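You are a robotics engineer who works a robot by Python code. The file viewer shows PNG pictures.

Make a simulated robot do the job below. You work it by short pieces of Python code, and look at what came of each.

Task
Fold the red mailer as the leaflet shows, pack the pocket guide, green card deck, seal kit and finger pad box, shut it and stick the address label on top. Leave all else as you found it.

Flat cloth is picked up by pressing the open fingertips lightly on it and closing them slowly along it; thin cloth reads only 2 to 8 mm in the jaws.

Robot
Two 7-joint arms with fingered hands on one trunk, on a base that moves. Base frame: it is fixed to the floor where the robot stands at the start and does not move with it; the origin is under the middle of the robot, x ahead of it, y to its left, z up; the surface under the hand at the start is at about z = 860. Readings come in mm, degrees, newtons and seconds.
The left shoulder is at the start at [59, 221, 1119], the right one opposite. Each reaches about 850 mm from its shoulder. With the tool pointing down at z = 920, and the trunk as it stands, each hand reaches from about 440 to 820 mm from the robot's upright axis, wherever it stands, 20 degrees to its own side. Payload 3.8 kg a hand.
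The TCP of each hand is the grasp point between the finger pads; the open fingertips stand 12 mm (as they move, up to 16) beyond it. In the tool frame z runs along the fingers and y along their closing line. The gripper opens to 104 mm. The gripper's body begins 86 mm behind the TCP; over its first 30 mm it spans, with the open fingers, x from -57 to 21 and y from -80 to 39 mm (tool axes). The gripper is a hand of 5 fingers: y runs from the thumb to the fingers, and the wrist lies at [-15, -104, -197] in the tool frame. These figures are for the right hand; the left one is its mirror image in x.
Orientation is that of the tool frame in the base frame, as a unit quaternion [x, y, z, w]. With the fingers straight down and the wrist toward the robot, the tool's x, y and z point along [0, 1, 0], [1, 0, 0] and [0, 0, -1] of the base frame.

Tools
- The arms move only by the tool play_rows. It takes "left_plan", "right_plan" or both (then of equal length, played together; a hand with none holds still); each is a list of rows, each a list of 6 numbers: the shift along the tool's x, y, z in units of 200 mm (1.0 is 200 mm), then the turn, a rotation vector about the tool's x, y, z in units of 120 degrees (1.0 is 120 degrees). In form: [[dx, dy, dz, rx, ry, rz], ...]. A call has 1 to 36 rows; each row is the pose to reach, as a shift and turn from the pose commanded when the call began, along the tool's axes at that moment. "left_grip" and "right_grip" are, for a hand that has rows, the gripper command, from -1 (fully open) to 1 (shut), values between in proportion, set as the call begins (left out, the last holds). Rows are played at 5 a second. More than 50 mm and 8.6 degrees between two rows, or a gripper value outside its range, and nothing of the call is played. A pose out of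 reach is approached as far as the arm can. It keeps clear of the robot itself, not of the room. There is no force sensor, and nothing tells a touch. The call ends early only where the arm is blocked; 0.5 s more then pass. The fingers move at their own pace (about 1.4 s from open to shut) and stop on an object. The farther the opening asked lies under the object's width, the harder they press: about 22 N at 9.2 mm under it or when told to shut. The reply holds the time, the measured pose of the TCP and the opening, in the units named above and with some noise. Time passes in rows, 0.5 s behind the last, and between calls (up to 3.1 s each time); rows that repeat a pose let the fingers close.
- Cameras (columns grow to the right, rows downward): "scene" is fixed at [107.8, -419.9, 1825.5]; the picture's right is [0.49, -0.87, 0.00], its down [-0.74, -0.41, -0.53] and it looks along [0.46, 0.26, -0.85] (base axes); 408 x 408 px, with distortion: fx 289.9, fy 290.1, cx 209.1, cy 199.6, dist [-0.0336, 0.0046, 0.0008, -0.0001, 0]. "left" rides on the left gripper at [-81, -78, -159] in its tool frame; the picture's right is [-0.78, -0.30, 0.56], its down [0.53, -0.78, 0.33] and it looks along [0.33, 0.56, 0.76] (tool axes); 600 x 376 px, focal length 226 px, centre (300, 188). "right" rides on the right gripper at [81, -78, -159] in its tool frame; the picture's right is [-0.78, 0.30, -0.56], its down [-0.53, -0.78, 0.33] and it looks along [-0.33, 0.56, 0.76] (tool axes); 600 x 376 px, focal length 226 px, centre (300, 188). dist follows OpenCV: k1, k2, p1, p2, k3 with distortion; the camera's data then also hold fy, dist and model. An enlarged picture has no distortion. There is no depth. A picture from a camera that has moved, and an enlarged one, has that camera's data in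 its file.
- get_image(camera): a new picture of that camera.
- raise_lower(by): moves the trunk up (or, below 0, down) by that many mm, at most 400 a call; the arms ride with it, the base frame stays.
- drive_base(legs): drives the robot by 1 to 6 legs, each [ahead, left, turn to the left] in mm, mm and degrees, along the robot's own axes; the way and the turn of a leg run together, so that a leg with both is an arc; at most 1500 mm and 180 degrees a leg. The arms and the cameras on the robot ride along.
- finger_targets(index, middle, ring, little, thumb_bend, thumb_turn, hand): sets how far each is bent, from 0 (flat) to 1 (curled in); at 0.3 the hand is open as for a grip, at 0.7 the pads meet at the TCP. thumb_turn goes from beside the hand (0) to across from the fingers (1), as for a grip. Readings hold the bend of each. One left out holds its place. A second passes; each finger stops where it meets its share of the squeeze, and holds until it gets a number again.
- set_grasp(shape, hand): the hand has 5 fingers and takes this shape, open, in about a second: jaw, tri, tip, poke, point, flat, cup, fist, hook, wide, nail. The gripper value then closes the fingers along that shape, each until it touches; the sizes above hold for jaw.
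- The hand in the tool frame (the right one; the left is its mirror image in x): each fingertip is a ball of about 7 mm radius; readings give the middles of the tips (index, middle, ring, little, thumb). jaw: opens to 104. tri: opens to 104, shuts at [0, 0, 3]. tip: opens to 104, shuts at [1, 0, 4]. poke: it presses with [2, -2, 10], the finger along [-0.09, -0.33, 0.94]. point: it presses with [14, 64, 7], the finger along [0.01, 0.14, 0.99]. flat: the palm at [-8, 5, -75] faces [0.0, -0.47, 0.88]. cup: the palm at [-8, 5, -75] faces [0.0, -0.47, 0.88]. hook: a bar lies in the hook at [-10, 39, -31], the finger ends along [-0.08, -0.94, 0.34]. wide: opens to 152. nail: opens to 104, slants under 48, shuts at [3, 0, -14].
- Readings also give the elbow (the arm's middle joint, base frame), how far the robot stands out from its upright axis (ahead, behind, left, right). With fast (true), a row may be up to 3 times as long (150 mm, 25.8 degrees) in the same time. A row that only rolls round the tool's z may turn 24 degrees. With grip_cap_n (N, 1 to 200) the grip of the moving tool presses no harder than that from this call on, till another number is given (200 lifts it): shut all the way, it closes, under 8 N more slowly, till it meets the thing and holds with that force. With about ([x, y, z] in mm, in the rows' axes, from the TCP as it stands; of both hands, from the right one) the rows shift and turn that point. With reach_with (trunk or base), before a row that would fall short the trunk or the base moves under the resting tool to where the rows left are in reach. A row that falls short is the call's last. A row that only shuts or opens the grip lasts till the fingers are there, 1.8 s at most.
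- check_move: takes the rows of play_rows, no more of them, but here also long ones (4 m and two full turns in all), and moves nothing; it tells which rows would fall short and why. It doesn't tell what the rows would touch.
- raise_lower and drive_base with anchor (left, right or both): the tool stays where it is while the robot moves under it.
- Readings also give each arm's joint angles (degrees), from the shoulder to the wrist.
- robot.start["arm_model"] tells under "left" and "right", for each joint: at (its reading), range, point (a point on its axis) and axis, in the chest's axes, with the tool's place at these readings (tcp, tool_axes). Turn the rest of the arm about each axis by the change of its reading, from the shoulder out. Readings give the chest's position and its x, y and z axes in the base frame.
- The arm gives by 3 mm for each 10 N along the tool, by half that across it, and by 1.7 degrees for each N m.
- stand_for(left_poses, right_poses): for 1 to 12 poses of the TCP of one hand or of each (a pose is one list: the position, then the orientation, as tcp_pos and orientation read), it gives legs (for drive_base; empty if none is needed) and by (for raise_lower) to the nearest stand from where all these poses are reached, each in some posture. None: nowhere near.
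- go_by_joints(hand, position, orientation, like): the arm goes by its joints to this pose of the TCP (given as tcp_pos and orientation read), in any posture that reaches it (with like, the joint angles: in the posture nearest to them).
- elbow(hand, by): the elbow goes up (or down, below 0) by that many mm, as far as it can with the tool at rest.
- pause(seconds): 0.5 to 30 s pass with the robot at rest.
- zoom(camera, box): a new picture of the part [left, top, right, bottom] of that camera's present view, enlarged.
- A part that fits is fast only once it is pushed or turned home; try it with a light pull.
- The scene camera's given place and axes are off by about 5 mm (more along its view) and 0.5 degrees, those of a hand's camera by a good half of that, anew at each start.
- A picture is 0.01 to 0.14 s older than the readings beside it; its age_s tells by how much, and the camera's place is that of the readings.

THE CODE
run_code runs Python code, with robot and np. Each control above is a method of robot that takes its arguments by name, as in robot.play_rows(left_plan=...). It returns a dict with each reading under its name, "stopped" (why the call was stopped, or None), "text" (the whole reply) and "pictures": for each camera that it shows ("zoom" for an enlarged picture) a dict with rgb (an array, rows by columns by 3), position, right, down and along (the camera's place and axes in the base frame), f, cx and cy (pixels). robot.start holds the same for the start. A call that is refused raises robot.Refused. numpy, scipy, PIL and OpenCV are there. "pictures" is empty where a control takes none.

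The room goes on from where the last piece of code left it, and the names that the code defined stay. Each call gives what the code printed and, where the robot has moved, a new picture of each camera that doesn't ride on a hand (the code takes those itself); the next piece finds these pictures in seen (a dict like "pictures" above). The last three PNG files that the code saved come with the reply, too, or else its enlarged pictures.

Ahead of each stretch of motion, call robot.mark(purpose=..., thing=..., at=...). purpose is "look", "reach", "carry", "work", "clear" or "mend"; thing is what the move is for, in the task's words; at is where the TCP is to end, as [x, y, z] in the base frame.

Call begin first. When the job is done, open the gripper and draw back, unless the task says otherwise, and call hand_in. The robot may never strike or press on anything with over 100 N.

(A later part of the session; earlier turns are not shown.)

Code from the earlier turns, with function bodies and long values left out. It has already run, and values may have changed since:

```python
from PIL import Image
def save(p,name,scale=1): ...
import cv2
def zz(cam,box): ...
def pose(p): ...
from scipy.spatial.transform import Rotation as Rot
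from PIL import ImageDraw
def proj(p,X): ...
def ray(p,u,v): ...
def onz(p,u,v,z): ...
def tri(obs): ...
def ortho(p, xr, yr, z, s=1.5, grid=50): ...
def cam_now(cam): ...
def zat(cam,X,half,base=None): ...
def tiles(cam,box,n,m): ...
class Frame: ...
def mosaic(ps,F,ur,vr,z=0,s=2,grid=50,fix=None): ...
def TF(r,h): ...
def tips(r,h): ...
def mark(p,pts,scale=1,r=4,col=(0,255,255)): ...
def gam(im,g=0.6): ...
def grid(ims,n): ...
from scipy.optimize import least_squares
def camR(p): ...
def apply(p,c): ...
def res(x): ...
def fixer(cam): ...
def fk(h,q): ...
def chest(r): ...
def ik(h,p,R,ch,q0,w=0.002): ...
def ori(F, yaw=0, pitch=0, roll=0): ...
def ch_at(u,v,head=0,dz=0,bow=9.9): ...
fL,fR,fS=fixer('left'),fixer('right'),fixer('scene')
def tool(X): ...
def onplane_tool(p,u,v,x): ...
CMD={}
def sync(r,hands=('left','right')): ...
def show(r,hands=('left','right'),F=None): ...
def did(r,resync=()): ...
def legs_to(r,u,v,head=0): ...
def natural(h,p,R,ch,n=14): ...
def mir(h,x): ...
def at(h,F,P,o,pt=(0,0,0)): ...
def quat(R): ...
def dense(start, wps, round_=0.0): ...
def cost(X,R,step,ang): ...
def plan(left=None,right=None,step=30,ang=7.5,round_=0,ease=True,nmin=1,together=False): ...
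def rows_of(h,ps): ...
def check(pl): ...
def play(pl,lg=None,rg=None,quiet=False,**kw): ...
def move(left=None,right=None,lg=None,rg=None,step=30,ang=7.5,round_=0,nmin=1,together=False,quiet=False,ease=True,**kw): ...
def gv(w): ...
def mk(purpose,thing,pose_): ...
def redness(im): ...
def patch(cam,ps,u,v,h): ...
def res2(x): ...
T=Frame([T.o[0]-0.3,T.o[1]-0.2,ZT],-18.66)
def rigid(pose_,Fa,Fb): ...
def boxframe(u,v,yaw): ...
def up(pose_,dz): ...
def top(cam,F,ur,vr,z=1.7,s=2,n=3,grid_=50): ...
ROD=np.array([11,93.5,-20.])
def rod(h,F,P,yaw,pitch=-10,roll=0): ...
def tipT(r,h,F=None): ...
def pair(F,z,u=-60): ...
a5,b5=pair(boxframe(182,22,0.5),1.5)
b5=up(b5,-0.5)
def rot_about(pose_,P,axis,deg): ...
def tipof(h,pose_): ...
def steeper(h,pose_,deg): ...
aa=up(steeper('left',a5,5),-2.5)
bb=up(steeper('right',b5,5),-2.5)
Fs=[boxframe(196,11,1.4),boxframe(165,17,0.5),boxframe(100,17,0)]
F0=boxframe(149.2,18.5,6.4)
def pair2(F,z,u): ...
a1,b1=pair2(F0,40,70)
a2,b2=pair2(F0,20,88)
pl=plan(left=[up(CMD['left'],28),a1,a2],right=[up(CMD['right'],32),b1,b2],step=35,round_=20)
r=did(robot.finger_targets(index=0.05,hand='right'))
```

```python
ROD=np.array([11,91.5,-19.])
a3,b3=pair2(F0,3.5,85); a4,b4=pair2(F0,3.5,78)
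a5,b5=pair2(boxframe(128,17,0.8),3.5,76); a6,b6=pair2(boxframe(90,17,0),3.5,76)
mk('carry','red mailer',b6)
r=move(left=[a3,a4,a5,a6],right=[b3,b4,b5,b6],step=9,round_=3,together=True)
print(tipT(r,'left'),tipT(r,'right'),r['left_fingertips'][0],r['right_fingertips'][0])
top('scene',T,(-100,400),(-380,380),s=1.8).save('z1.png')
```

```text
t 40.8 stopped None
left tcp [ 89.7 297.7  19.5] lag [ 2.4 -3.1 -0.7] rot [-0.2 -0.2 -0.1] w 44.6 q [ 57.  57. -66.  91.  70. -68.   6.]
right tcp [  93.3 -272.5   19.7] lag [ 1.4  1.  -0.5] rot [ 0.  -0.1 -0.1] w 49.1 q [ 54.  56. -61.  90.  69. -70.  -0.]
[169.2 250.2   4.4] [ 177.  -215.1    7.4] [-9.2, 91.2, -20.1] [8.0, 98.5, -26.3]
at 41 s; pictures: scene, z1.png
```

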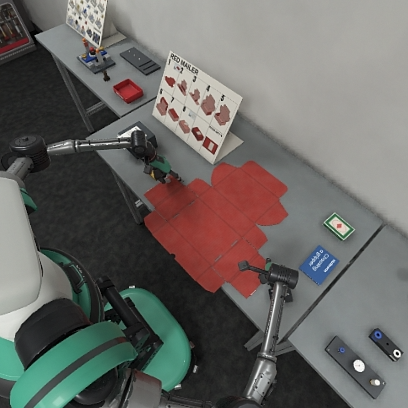

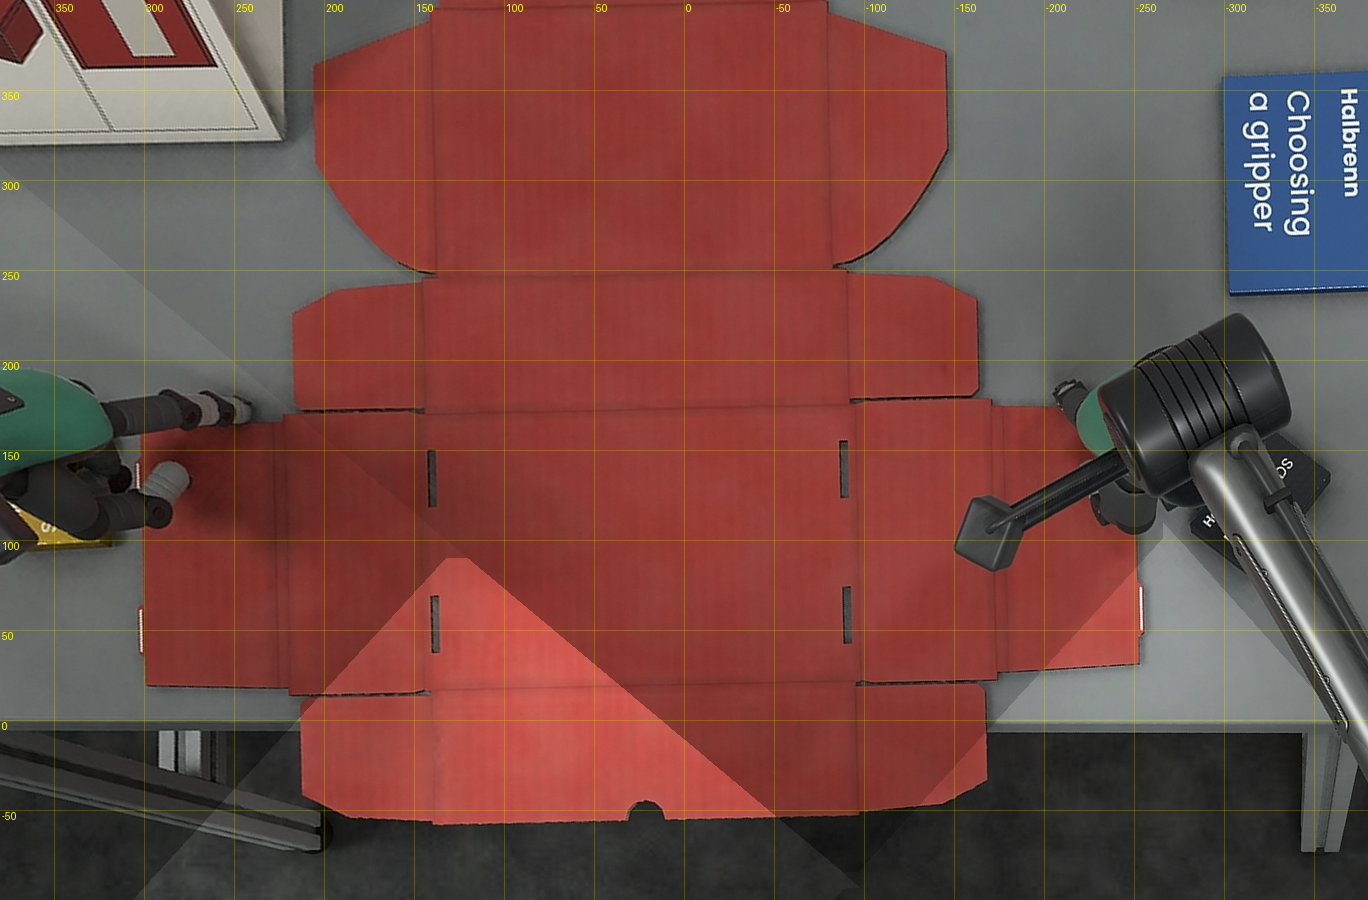

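```python
def shift(pose_,du=0,dv=0,dz=0,F=None): return pose_[0]+(F or T).R@np.array([du,dv,dz],float),pose_[1]
a7=shift(CMD['left'],-53,-4); b7=shift(CMD['right'],-63.5,-4,-1)
mk('carry','red mailer',b7)
r=move(left=[a7],right=[b7],step=10)
print(tipT(r,'left'),tipT(r,'right'),r['left_fingertips'][0],r['right_fingertips'][0])
top('scene',T,(-150,400),(-380,380),s=1.8).save('z1.png')
```

```text
t 42.9 stopped None
left tcp [ 36.2 296.3  19.3] lag [ 1.8 -0.5 -0.9] rot [-0.3 -0.1  0.1] w 46.5 q [ 52.  66. -66. 105.  68. -66.  13.]
right tcp [  29.1 -277.7   19.5] lag [ 0.8 -0.2  0.3] rot [-0.  -0.1 -0.2] w 51.0 q [ 47.  67. -60. 105.  69. -66.   6.]
[117.9 238.9   5.6] [ 116.7 -222.7   11.3] [-17.6, 96.4, -23.7] [4.3, 98.9, -30.9]
at 43 s; pictures: scene, z1.png
```

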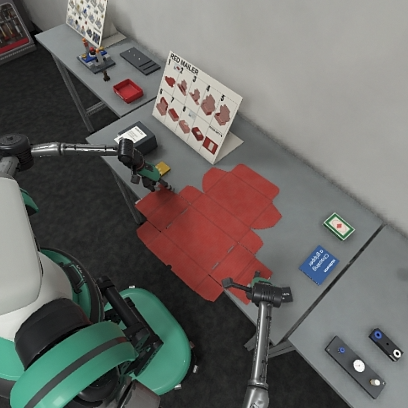

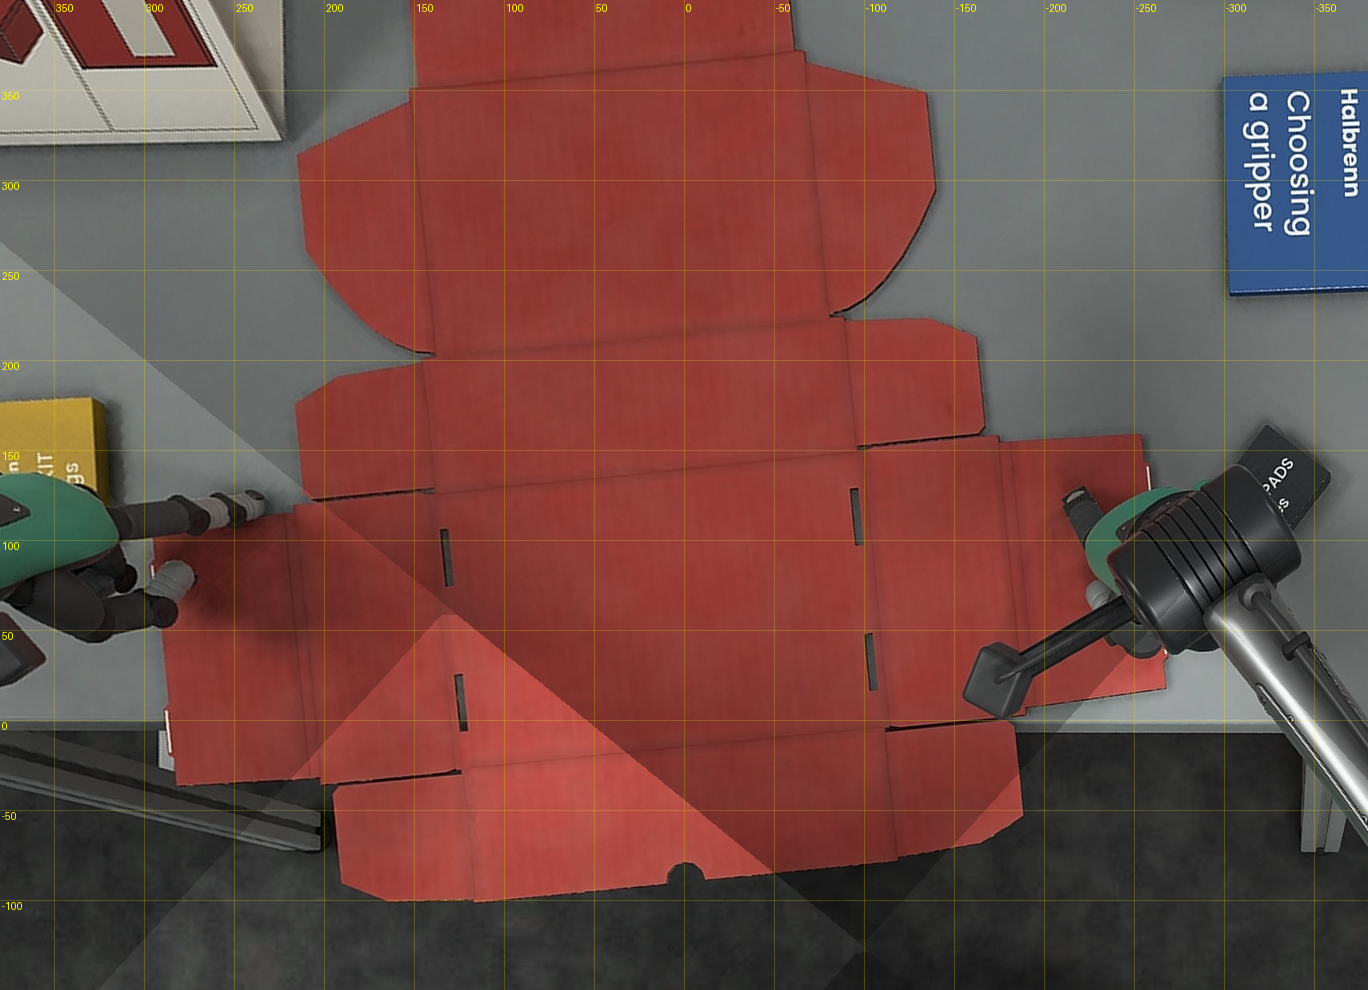

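```python
F0=boxframe(61.5,14.3,5.5)
b1=rod('right',F0,[80,-235,30],55,-24); b2=rod('right',F0,[88,-235,18],68,-26)
mk('mend','red mailer',b2)
pl=plan(right=[up(CMD['right'],18),b1,b2],step=30,round_=12); check(pl); r=play(pl,quiet=True)
r=did(robot.finger_targets(index=0.06,hand='right')); print(tipT(r,'right',F0),r['right_fingertips'][0],r['right_bend'])
b3=rod('right',F0,[85,-235,2.5],68,-26); b4=rod('right',F0,[77,-235,2],68,-26); b5=rod('right',boxframe(38,16,0),[72,-235,2],73,-26)
mk('carry','red mailer',b5)
r=move(right=[b3,b4,b5],step=8,round_=3)
print(tipT(r,'left'),tipT(r,'right'),r['left_fingertips'][0],r['right_fingertips'][0])
top('scene',T,(-150,400),(-380,380),s=1.8).save('z1.png')
```

```text
check: every row is in reach
right fingertips at the last pose, as now bent (base frame): [[513.0, -414.0, 885.0], [476.0, -491.0, 955.0], [488.0, -499.0, 962.0], [498.0, -504.0, 965.0], [468.0, -449.0, 916.0]]
[  88.1 -238.5   16.1] [9.8, 88.8, -15.9] [0.05, 1.0, 1.0, 1.0, 1.0, 0.83]
t 49.0 stopped None
left tcp [ 36.1 295.5  20.6] lag [ 1.8 -1.4  0.4] rot [-0.6 -0.2 -0.1] w 44.9 q [ 52.  66. -66. 105.  68. -66.  13.]
right tcp [  95.  -309.4   25.6] lag [ 1.  -0.6  0.6] rot [ 0.1 -0.  -0.1] w 48.0 q [ 58.  54. -63.  81.  79. -78. -51.]
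[116.8 245.4   5.6] [ 101.5 -204.5   10. ] [-11.0, 93.2, -20.7] [24.6, 98.8, -30.5]
at 49 s; pictures: scene, z1.png
```

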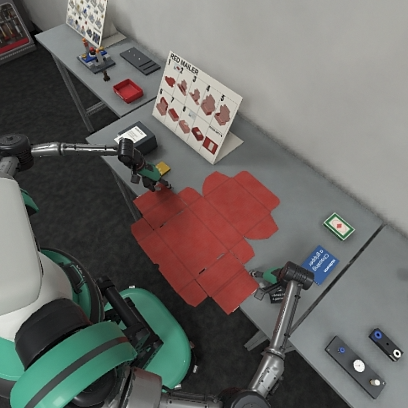

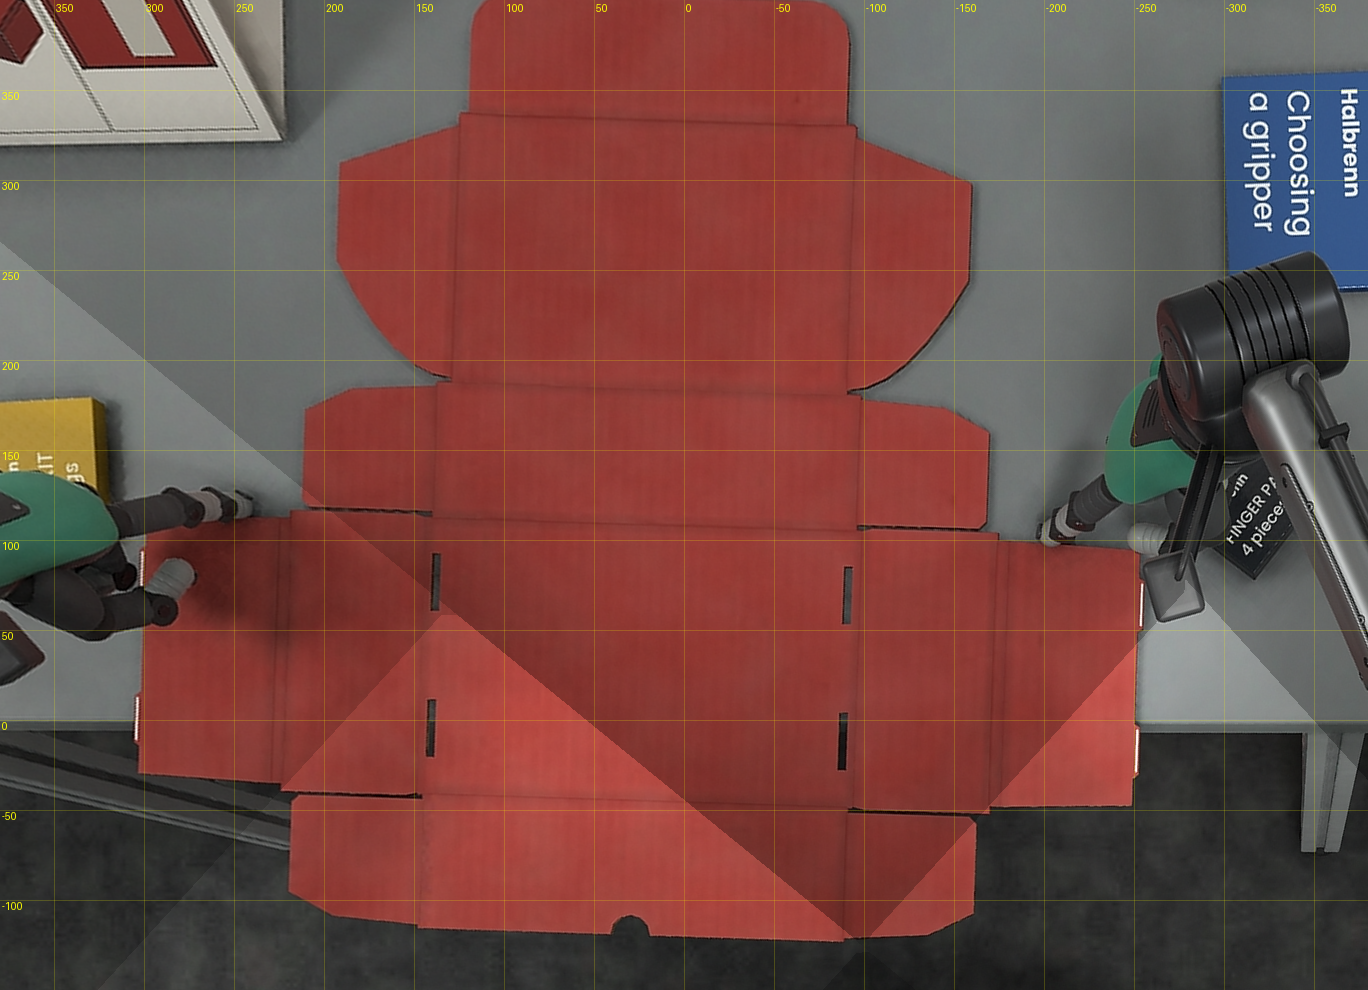

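```python
BX=boxframe(32.4,24.7,-1.9)
a1=rod('left',BX,[-20,120,50],40,-24); a2=rod('left',BX,[-66,45,22],50,-24)
b1=rod('right',BX,[130,-240,45],72,-18); b2=rod('right',BX,[200,-215,35],72,-8)
mk('reach','red mailer',a2)
pl=plan(left=[up(CMD['left'],25),a1,a2],right=[up(CMD['right'],25),b1,b2],step=35,round_=20); check(pl); r=play(pl,quiet=True)
r=did(robot.finger_targets(index=0.05,hand='right')); print(tipT(r,'left',BX),tipT(r,'right',BX),r['left_fingertips'][0],r['right_fingertips'][0])
a3=rod('left',BX,[-66,45,8],50,-24); a4=rod('left',BX,[-67,45,-9],50,-24)
mk('work','red mailer',a4)
r=move(left=[a3,a4],step=5); print(tipT(r,'left',BX),r['left_fingertips'][0])
save(zz('scene',[130,130,330,330]),'z1.png',2.4); save(cam_now('right'),'z2.png',2); save(cam_now('left'),'z3.png',2)
```

```text
check: every row is in reach
left fingertips at the last pose, as now bent (base frame): [[398.0, -90.0, 883.0], [393.0, -10.0, 957.0], [407.0, -5.0, 964.0], [418.0, -3.0, 967.0], [374.0, -49.0, 920.0]]
right fingertips at the last pose, as now bent (base frame): [[550.0, -408.0, 905.0], [515.0, -509.0, 946.0], [524.0, -519.0, 952.0], [534.0, -526.0, 956.0], [515.0, -458.0, 918.0]]
[-63.9  44.   21.3] [ 201.8 -215.    34.2] [-10.9, 91.5, -19.2] [11.2, 91.4, -19.2]
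t 54.3 stopped None
left tcp [-78.7 150.4  12.4] lag [ 2.1 -0.1  1.5] rot [-0.4 -0.4 -0. ] w 46.8 q [ 51.  56. -74. 126.  56. -74.  16.]
right tcp [ 204.6 -287.7   29.7] lag [0.8 0.5 0.8] rot [-0.  -0.  -0.2] w 44.6 q [ 66.  33. -55.  40.  89. -75. -74.]
[-63.4  38.3  -4.8] [-14.0, 96.2, -22.9]
at 54 s; pictures: scene, z1.png, z2.png, z3.png
```

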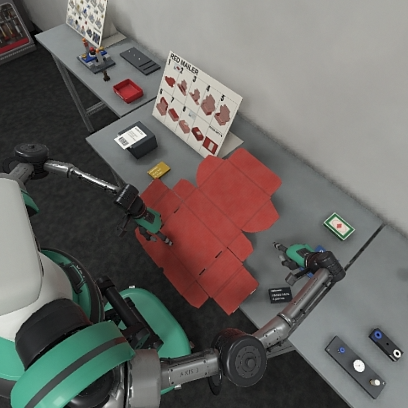

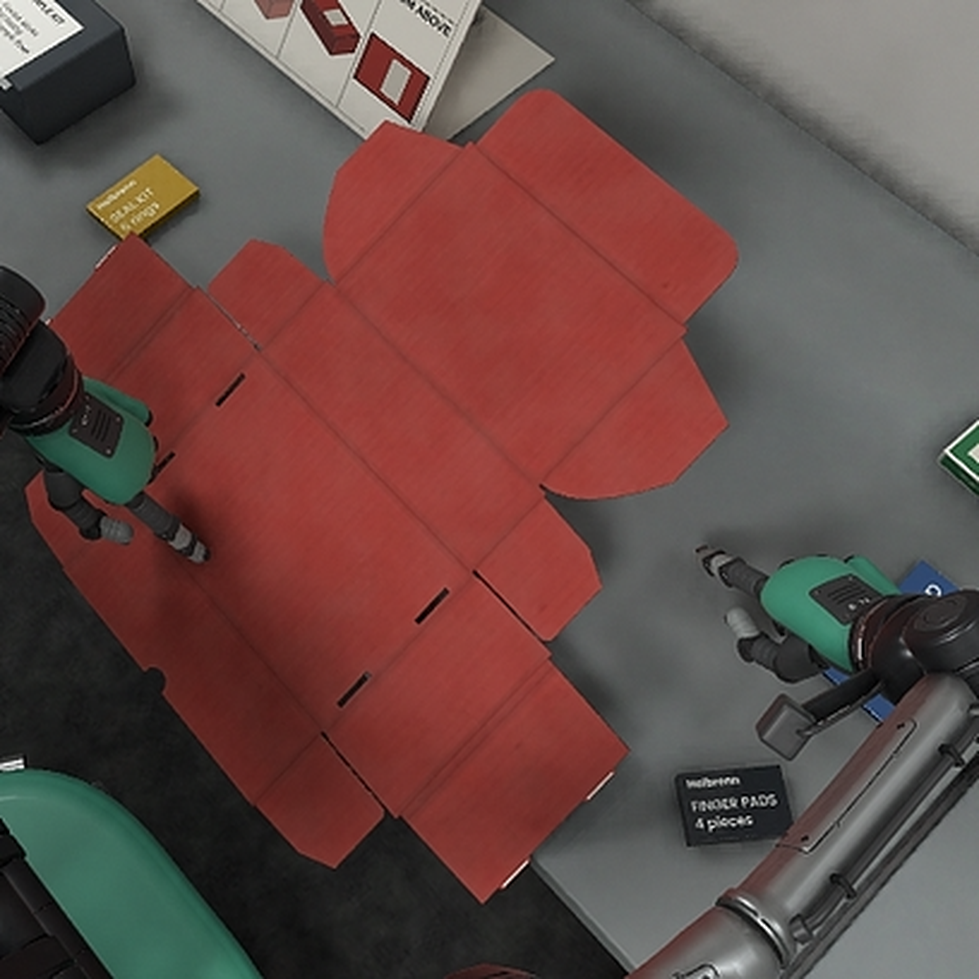

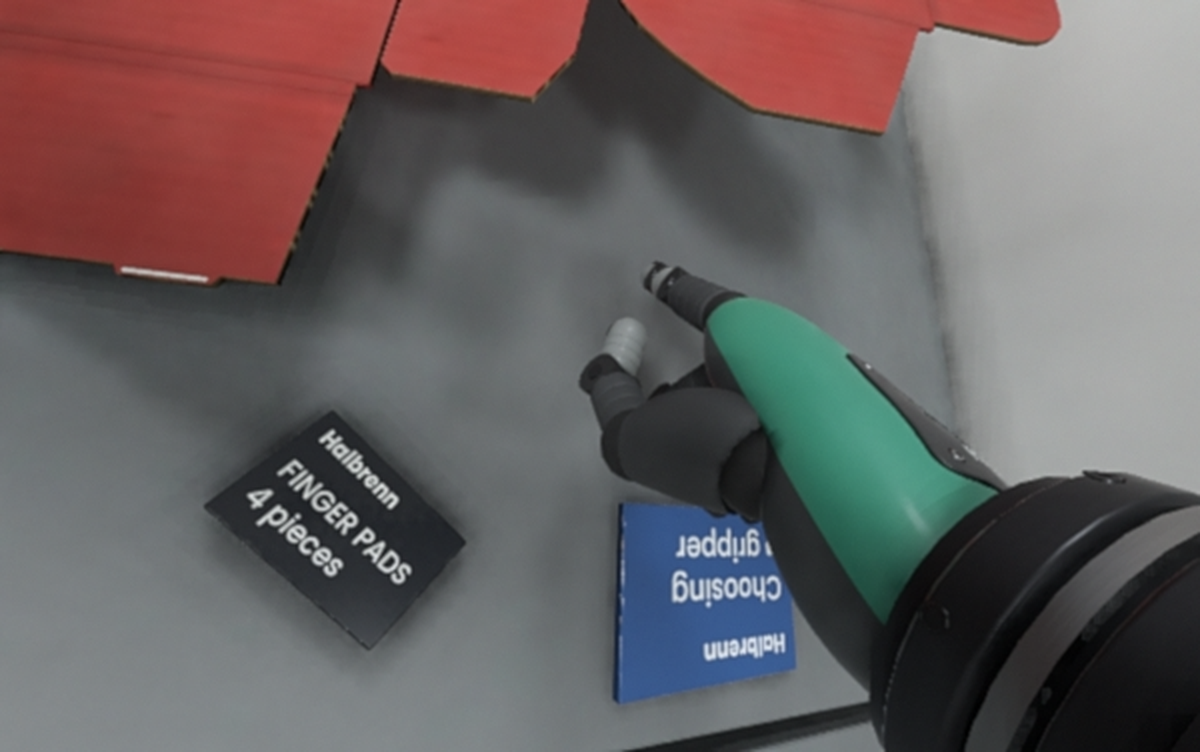

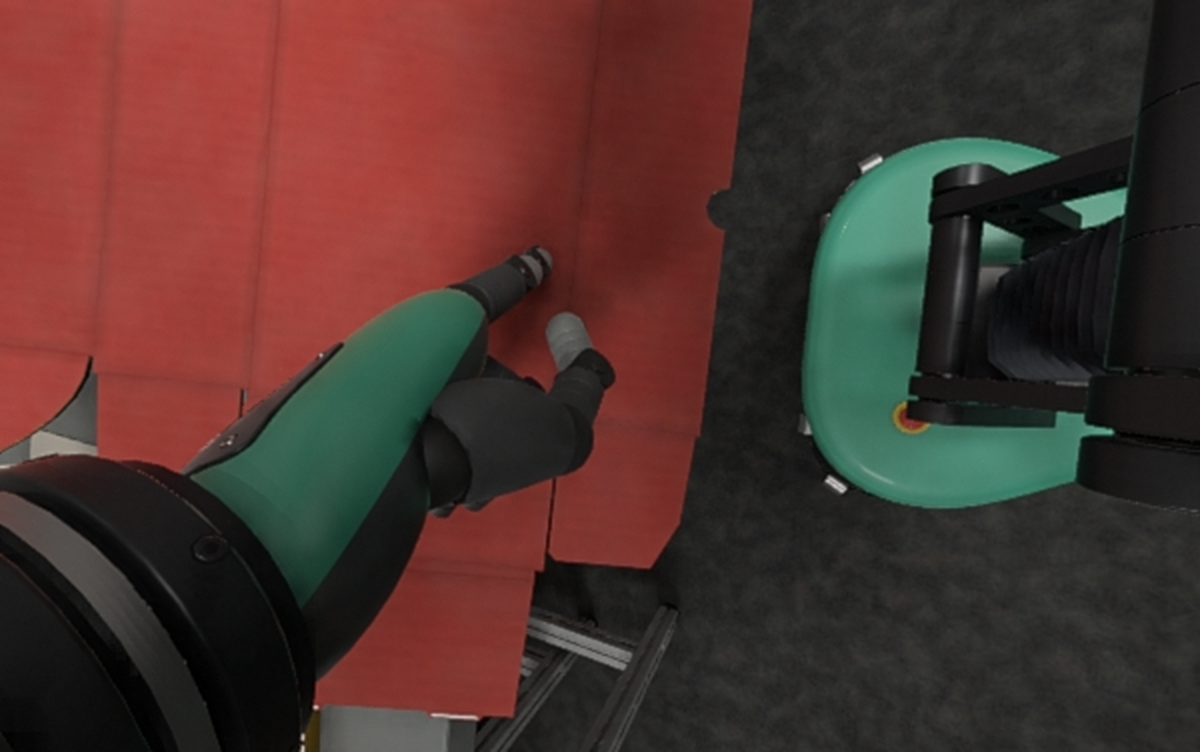

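```python
# hinge model, flat coordinates (u,v); each panel: parent, hinge point, hinge axis (positive = folds up), outline
PAN={'base':(None,None,None,[(-77,-120.3),(77,-120.3),(77,120.3),(-77,120.3)]),
 'front':('base',(-77,0),(0,1,0),[(-77,-118.2),(-151,-118.2),(-151,-10.5),(-143.6,-7.4),(-140.5,0),(-143.6,7.4),(-151,10.5),(-151,118.2),(-77,118.2)]),
 'back':('base',(77,0),(0,-1,0),[(77,-118.2),(152,-118.2),(152,118.2),(77,118.2)]),
 'lid':('back',(152,0),(0,-1,0),[(152,-110.3),(302,-110.3),(302,110.3),(152,110.3)]),
 'tuck':('lid',(302,0),(0,-1,0),[(302,-104.3),(349,-104.3),(365,-97.5),(371.5,-82),(371.5,82),(365,97.5),(349,104.3),(302,104.3)])}
for s,n in ((1,'L'),(-1,'R')):
    ax=(s,0,0)
    PAN['earF'+n]=('front',(0,s*118.2),ax,[(-79.5,s*118.2),(-79.5,s*186.5),(-82.5,s*189.7),(-132,s*189.7),(-145.5,s*165),(-149,s*118.2)])
    PAN['earB'+n]=('back',(0,s*118.2),ax,[(79.5,s*118.2),(79.5,s*186.5),(82.5,s*189.7),(134,s*189.7),(146.5,s*165),(150,s*118.2)])
    PAN['flap'+n]=('lid',(0,s*110.3),ax,[(154,s*110.3),(156.5,s*122),(166,s*137),(183,s*153),(218,s*175.8),(272,s*175.8),(295,s*110.3)])
    PAN['side'+n]=('base',(0,s*120.3),ax,[(-78.5,s*120.3),(-78.5,s*197),(78.5,s*197),(78.5,s*120.3)])
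    PAN['spine'+n]=('side'+n,(0,s*197),ax,[(-74.3,s*197),(-74.2,s*202.5),(74.2,s*202.5),(74.3,s*197)])
    PAN['inner'+n]=('spine'+n,(0,s*202.5),ax,[(-74.2,s*202.5),(-71,s*275.7),(71,s*275.7),(74.2,s*202.5)])
def xf(S,name):
    par,hp,ax,_=PAN[name]
    if par is None:
        R=Rot.from_euler('ZYX',[S['yaw'],-S.get('tilt',0),S.get('roll',0)],degrees=True).as_matrix()
        return T.R@R, T.w([S['u'],S['v'],S.get('z',0)+1.2])
    R,t=xf(S,par)
    a=S.get(name,0) if not name.startswith(('spine','inner')) else S.get('inner'+name[-1],0)/2
    Q=Rot.from_rotvec(np.radians(a)*np.array(ax,float)).as_matrix(); h=np.array([*hp,0.])
    return R@Q, t+R@(h-Q@h)
def mp(S,name,u,v,w=0):
    R,t=xf(S,name); return R@np.array([u,v,w],float)+t
def outline(S,name):
    R,t=xf(S,name); return np.array([[u,v,0] for u,v in PAN[name][3]])@R.T+t
def overlay(p,S,scale=2,g=0.75):
    im=gam(Image.fromarray(p['rgb'].astype(np.uint8)).resize((int(p['rgb'].shape[1]*scale),int(p['rgb'].shape[0]*scale)),Image.LANCZOS),g)
    d=ImageDraw.Draw(im)
    for n in PAN:
        X=outline(S,n)
        for i in range(len(X)):
            seg=np.linspace(X[i],X[(i+1)%len(X)],8); seg=seg[((seg-p['position'])@p['along'])>15]
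            if len(seg)>1: d.line([tuple(x) for x in np.clip(proj(p,seg)*scale,-5000,5000)],fill=(0,255,255),width=1)
    return im
def fit(S,free,obs,prior=None):
    # obs: (picture, panel, u, v, column, row)
    def f(x):
        S2=dict(S); S2.update(zip(free,x)); r=[]
        for p,n,u,v,c_,r_ in obs:
            P=mp(S2,n,u,v); r+=list((proj(p,P)-[c_,r_])*np.linalg.norm(P-p['position'])/p['f'])
        return np.r_[r,(x-x0)*0.03]
    x0=np.array([S.get(k,0) for k in free],float); s=least_squares(f,x0); S2=dict(S); S2.update(zip(free,s.x.round(1).tolist()))
    print('fit rms',np.sqrt(np.mean(s.fun[:2*len(obs)]**2)).round(2),{k:S2[k] for k in free}); return S2
ps=fS(zz('scene',[130,130,330,330])); pr=fR(cam_now('right'))
S={'u':30,'v':24.7,'yaw':-1.9,'tilt':22,'z':12}
k=2.4
ob=[(ps,'base',40.6,114.3,230/k,390/k),(ps,'base',40.6,-114.3,432/k,606/k),(ps,'base',-40.6,-114.3,354/k,690/k),(ps,'lid',302,110.3,472/k,143/k),(ps,'lid',302,-110.3,686/k,328/k),(ps,'lid',152,-110.3,541/k,486/k),
 (ps,'flapR',272,-175.8,728/k,424/k),(ps,'flapL',272,175.8,386/k,120/k),(ps,'innerR',71,-275.7,630/k,748/k),(ps,'innerR',-71,-275.7,484/k,903/k),(ps,'front',-151,-118.2,255/k,806/k),(ps,'earBR',134,-189.7,602/k,585/k),
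 (pr,'flapR',272,-175.8,882/2,130/2),(pr,'flapR',218,-175.8,752/2,106/2),(pr,'earBR',134,-189.7,533/2,96/2),(pr,'innerR',71,-275.7,279/2,282/2),(pr,'lid',302,-110.3,933/2,27/2)]
S=fit(S,['u','v','z','yaw','tilt','roll','back','lid','front','sideR','flapR'],ob)
for n,u,v in [('flapR',218,-175.8),('flapR',183,-153),('lid',200,-110),('lid',152,-110),('tuck',320,-104)]: print(n,BX.l(mp(S,n,u,v)).round())
overlay(ps,S,2.4).save('z1.png')
```

```text
fit rms 0.84 {'u': 25.6, 'v': 25.0, 'z': 13.5, 'yaw': -1.3, 'tilt': 28.3, 'roll': -0.1, 'back': -7.0, 'lid': 3.4, 'front': 0.4, 'sideR': -1.3, 'flapR': -0.4}
flapR [ 193. -174.  106.]
flapR [ 161. -151.   91.]
lid [ 176. -108.   99.]
lid [ 132. -108.   79.]
tuck [ 284. -101.  149.]
at 54 s; pictures: z1.png
```

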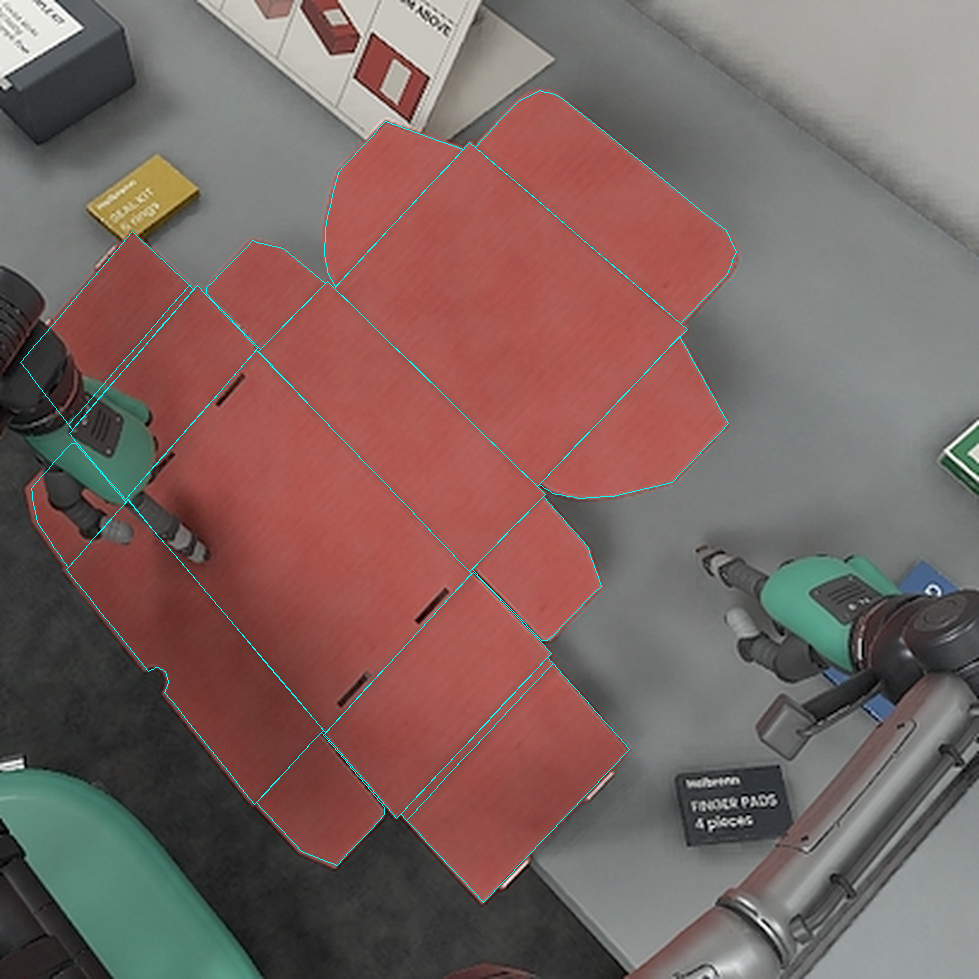

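```python
from matplotlib.path import Path as MPath
PALM=[(x,25-70*t,-75-50*t,16) for x in (8,-9,-25,-42) for t in (0,.33,.66,1)]
ARMS=[(-15,-65,-146,33),(-15,-104,-197,45),(84,-83,-166,20),(50,-75,-155,8)]
HROD=np.array([(11,91.5,-19,7),(10.6,82,-27,8.5),(10.3,72,-35,8),(10,63,-43,9.5),(9,46,-57,9),(8,30,-70,12)]+[(x,y,z,9) for x in (-10,-27,-42) for y,z in ((15,-25),(20,-50),(-8,-33))]+[(21,36,-35,7.5),(24,16,-27,9),(20,-12,-38,12),(10,-30,-70,18)]+PALM+ARMS,float)
def spheres(h,pose_,H=None):
    H=(HROD if H is None else H).copy()
    if h=='left': H[:,0]*=-1
    return H[:,:3]@pose_[1].T+pose_[0],H[:,3]
def pdist(S,n,X):
    R,t=xf(S,n); L=(X-t)@R; poly=np.array(PAN[n][3],float); ins=MPath(poly).contains_points(L[:,:2])
    A=poly; Bq=np.roll(poly,-1,0); e=Bq-A; tt=np.clip((((L[:,None,:2]-A)*e).sum(2))/(e*e).sum(1),0,1)
    de=np.linalg.norm(L[:,None,:2]-(A+tt[...,None]*e),axis=2).min(1); de[ins]=0
    return np.hypot(de,L[:,2])-0.85
def clear(h,pose_,S,H=None,lim=12):
    X,rad=spheres(h,pose_,H); out={}
    for n in PAN:
        d=pdist(S,n,X)-rad
        if d.min()<lim: out[n]=(round(float(d.min()),1),int(d.argmin()))
    L=T.l(X); m=L[:,0]>-rad
    if m.any():
        d=(L[:,2]-rad)[m]
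        if d.min()<lim: out['table']=(round(float(d.min()),1),int(np.where(m)[0][d.argmin()]))
    return out
b3=rod('right',BX,[215,-150,22],72,-4); b4=rod('right',BX,[222,-118,15],72,-2)
print(clear('right',b4,S))
mk('reach','red mailer',b4)
pl=plan(right=[b3,b4],step=22,round_=15); check(pl); r=play(pl)
a5=rod('left',BX,[-66,45,8],50,-24); a6=rod('left',BX,[-58,45,26],45,-22); a7=rod('left',BX,[20,45,62],28,-18); a8=rod('left',BX,[46,45,52],22,-16)
mk('reach','red mailer',a8)
r=move(left=[a5,a6],step=6,quiet=True)
save(zz('scene',[130,130,330,330]),'z1.png',2.4); save(cam_now('right'),'z2.png',2)
```

```text
Traceback (most recent call last):
  File "code31", line 2, in <module>
    from matplotlib.path import Path as MPath
ModuleNotFoundError: No module named 'matplotlib'
at 54 s; pictures: none, as the robot has not moved
```

```python
PALM=[(x,25-70*t,-75-50*t,16) for x in (8,-9,-25,-42) for t in (0,.33,.66,1)]
ARMS=[(-15,-65,-146,33),(-15,-104,-197,45),(84,-83,-166,20),(50,-75,-155,8)]
HROD=np.array([(11,91.5,-19,7),(10.6,82,-27,8.5),(10.3,72,-35,8),(10,63,-43,9.5),(9,46,-57,9),(8,30,-70,12)]+[(x,y,z,9) for x in (-10,-27,-42) for y,z in ((15,-25),(20,-50),(-8,-33))]+[(21,36,-35,7.5),(24,16,-27,9),(20,-12,-38,12),(10,-30,-70,18)]+PALM+ARMS,float)
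def spheres(h,pose_,H=None):
    H=(HROD if H is None else H).copy()
    if h=='left': H[:,0]*=-1
    return H[:,:3]@pose_[1].T+pose_[0],H[:,3]
def pdist(S,n,X):
    R,t=xf(S,n); L=(X-t)@R; poly=np.array(PAN[n][3],float)
    de=np.array([max(0,-cv2.pointPolygonTest(poly.astype(np.float32),(float(a),float(b)),True)) for a,b in L[:,:2]])
    return np.hypot(de,L[:,2])-0.85
def clear(h,pose_,S,H=None,lim=12):
    X,rad=spheres(h,pose_,H); out={}
    for n in PAN:
        d=pdist(S,n,X)-rad
        if d.min()<lim: out[n]=(round(float(d.min()),1),int(d.argmin()))
    L=T.l(X); m=L[:,0]>-rad
    if m.any():
        d=(L[:,2]-rad)[m]
        if d.min()<lim: out['table']=(round(float(d.min()),1),int(np.where(m)[0][d.argmin()]))
    return out
b3=rod('right',BX,[215,-150,22],72,-4); b4=rod('right',BX,[222,-118,15],72,-2)
print(clear('right',b4,S))
mk('reach','red mailer',b4)
pl=plan(right=[b3,b4],step=22,round_=15); check(pl); r=play(pl)
a5=rod('left',BX,[-66,45,8],50,-24); a6=rod('left',BX,[-62,45,18],48,-23)
mk('work','red mailer',a6)
r=move(left=[a5,a6],step=6,quiet=True)
save(zz('scene',[130,130,330,330]),'z1.png',2.4); save(cam_now('right'),'z2.png',2)
```

```text
{'table': (8.0, 0)}
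check: every row is in reach
right fingertips at the last pose, as now bent (base frame): [[611.0, -339.0, 876.0], [566.0, -429.0, 916.0], [575.0, -440.0, 922.0], [585.0, -447.0, 926.0], [568.0, -377.0, 893.0]]
t 56.7 stopped None
left tcp [-78.  149.   12.1] lag [ 2.7 -1.5  1.2] rot [-0.7 -0.4 -0.2] w 46.2 q [ 51.  56. -74. 126.  57. -74.  16.]
right tcp [ 229.6 -191.    -1.9] lag [ 0.3 -0.  -1.1] rot [-0.2  0.1 -0.3] w 44.6 q [ 66.  20. -52.  29.  89. -68. -76.]
at 58 s; pictures: scene, z1.png, z2.png
```

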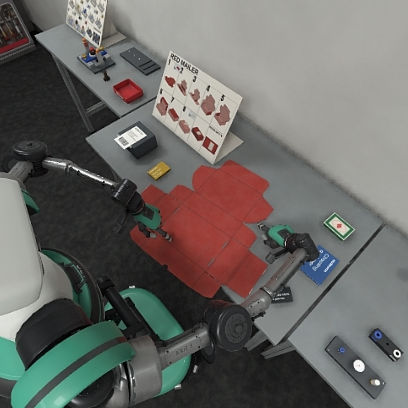

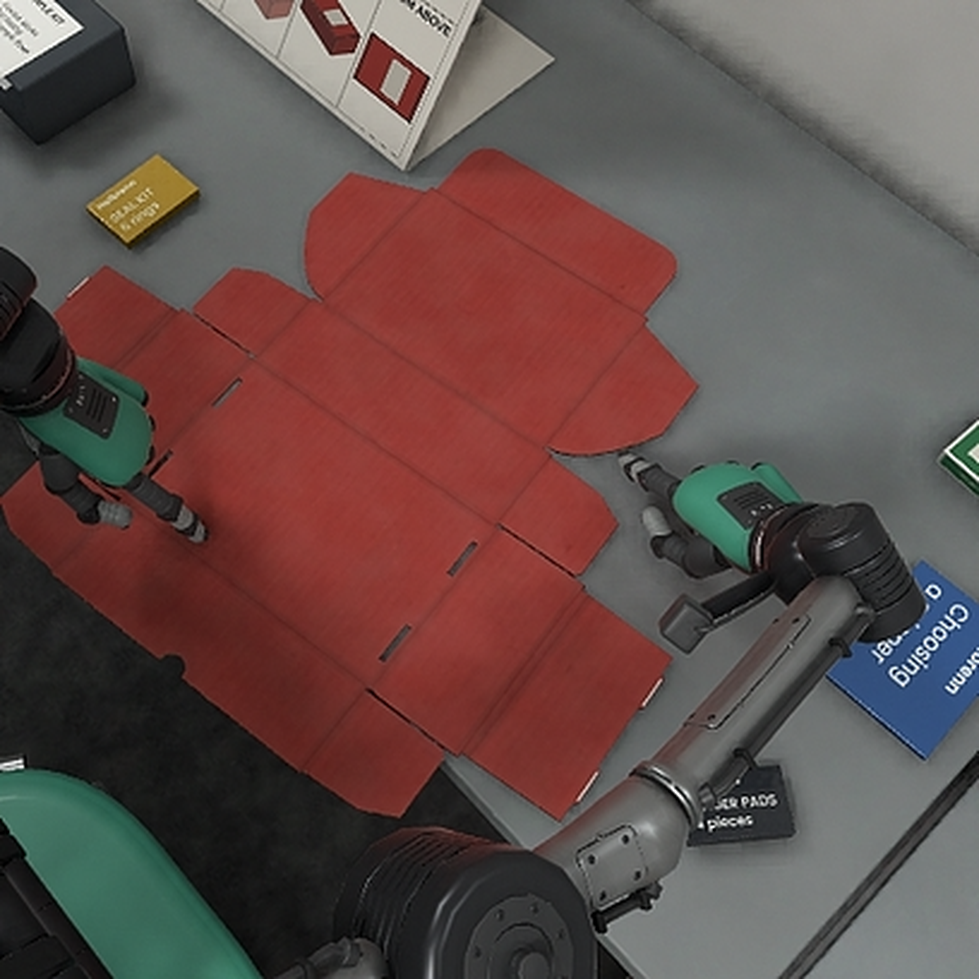

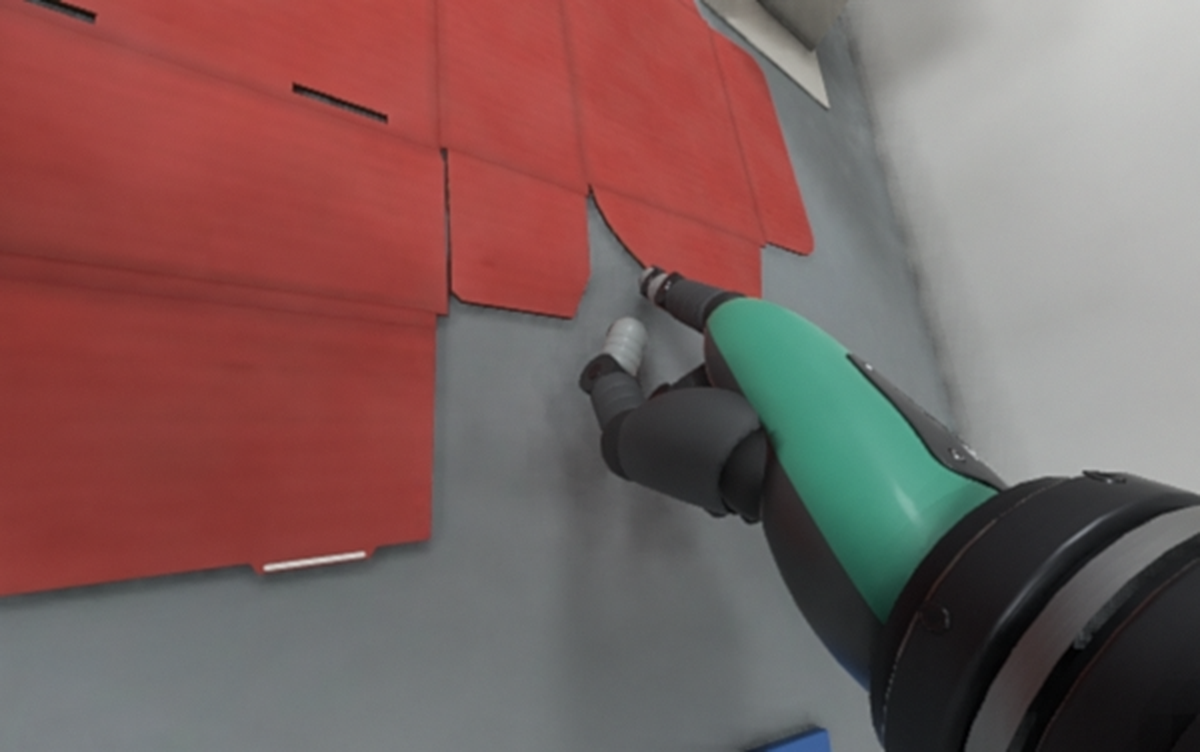

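```python
top('scene',T,(-150,450),(-380,380),s=1.8).save('z1.png')
print(tipT(r,'left'),tipT(r,'right'),r['left_fingertips'][0],r['right_fingertips'][0])
```

```text
[-25.1  69.6  19.5] [ 250.9 -100.5   11.6] [-11.1, 93.5, -20.5] [11.7, 91.3, -17.4]
at 58 s; pictures: z1.png
```

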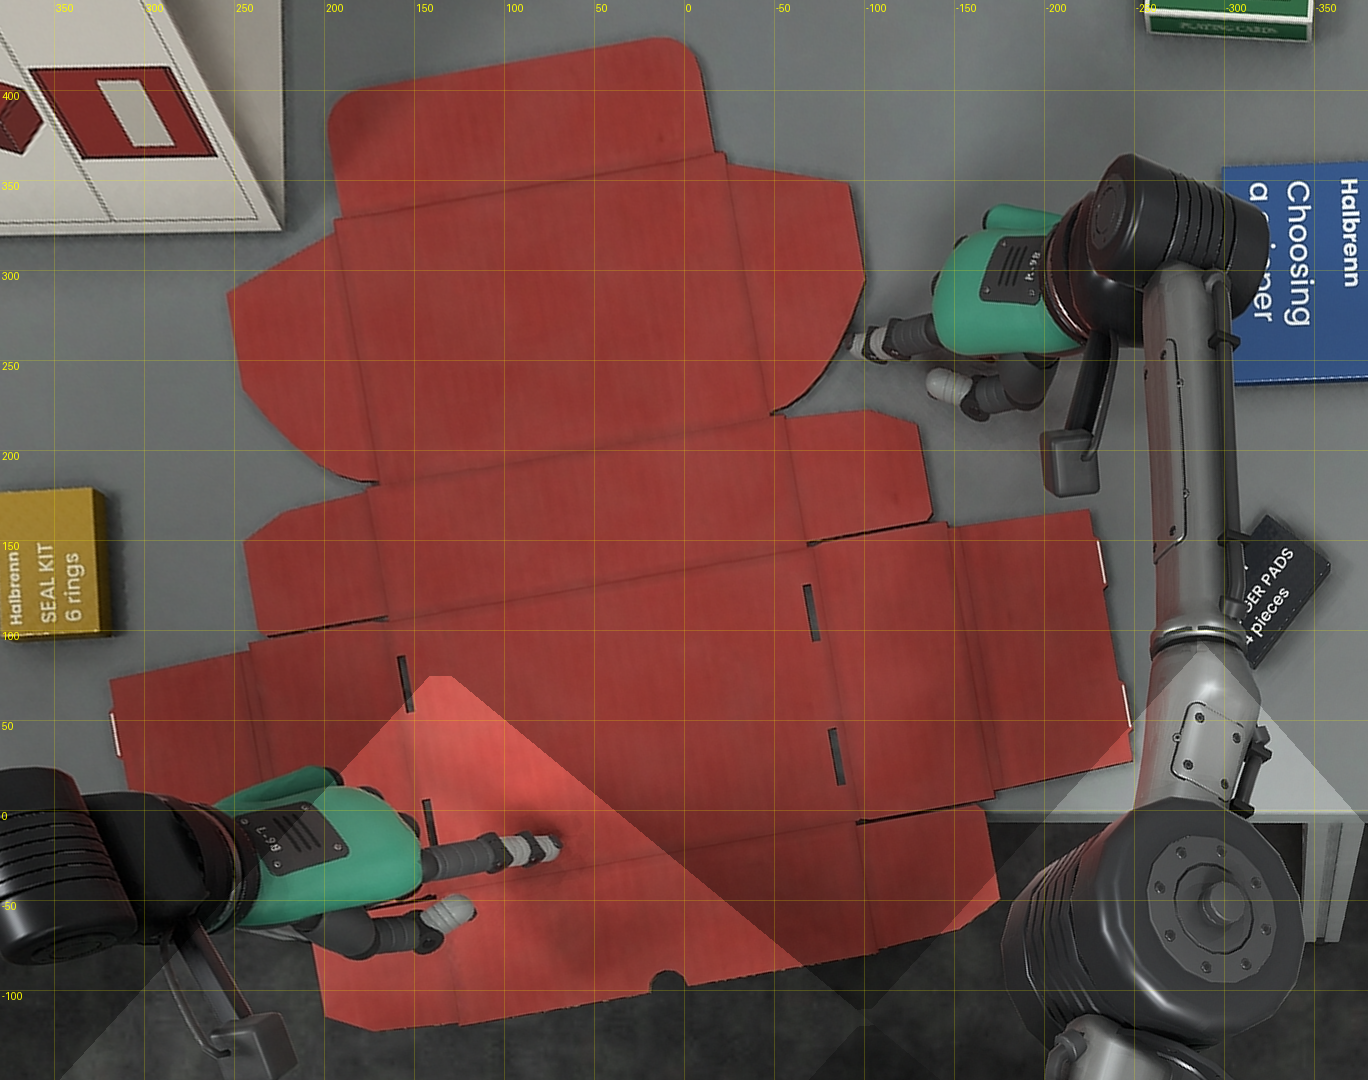

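```python
BX=boxframe(49.9,34.9,10.0); S={'u':49.9,'v':34.9,'yaw':10.0}
b5=rod('right',BX,[215,-200,40],62,8); b6=rod('right',BX,[222,-205,76],62,42)
a2=rod('left',BX,[-67,85,19],55,-24); a3=rod('left',BX,[-67,85,8],55,-24); a4=rod('left',BX,[-67.5,85,-6],55,-24)
print(clear('right',b6,S,lim=25))
mk('mend','red mailer',b6)
pl=plan(left=[a2],right=[shift(CMD['right'],-8,-25,8),b5,b6],step=30,round_=12); check(pl); r=play(pl)
mk('work','red mailer',a4)
r=move(left=[a3,a4],step=5); print(tipT(r,'left',BX),r['left_fingertips'][0],tipT(r,'right',BX),r['right_fingertips'][0])
ps=fS(zz('scene',[130,130,330,330])); pr=fR(cam_now('right'))
S1=dict(S,u=46,tilt=22,z=18,back=-7,lid=3)
save(ps,'z1.png',2.4); save(pr,'z2.png',2)
```

```text
{'table': (8.9, 17)}
check: right hand would fall short: row 2, 3, 4, 5, 6, 7, 8, 9 (row 2: the arm is stretched; short by 9.0 mm and 1.0 degrees; the last pose is in reach with the trunk moved by -250.0 mm; with reach_with the robot looks for a place from which the rows are in reach)
left fingertips at the last pose, as now bent (base frame): [[412.0, -58.0, 880.0], [396.0, 21.0, 954.0], [410.0, 28.0, 961.0], [420.0, 32.0, 964.0], [381.0, -19.0, 917.0]]
right fingertips at the last pose, as now bent (base frame): [[653.0, -384.0, 935.0], [610.0, -475.0, 898.0], [618.0, -489.0, 900.0], [626.0, -498.0, 903.0], [613.0, -42
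t 59.6 stopped None
left tcp [-78.7 153.9  36.5] lag [  8.9 -25.4  -2.4] rot [-0.6 -0.5 -4.1] w 44.4 q [ 52.  58. -72. 129.  59. -76.  19.]
right tcp [ 235.4 -211.1    5.1] lag [-62.1 -26.7   4.4] rot [-39.8  13.4  -1.4] w 43.2 q [ 72.  15. -51.  11.  92. -71. -88.]
t 61.5 stopped None
left tcp [-79.  152.9  13.5] lag [  9.1 -26.3  -0.4] rot [-1.5 -1.3 -4.2] w 44.3 q [ 50.  58. -73. 127.  55. -72.  18.]
right tcp [ 235.1 -210.7    5.2] lag [-62.4 -26.3   4.5] rot [-40.   13.6  -1.4] w 43.2 q [ 72.  15. -51.  11.  92. -71. -88.]
[-69.3  52.4  -2.5] [-12.1, 92.3, -20.0] [ 174.6 -188.7   22.2] [11.7, 91.3, -17.4]
at 62 s; pictures: scene, z1.png, z2.png
```

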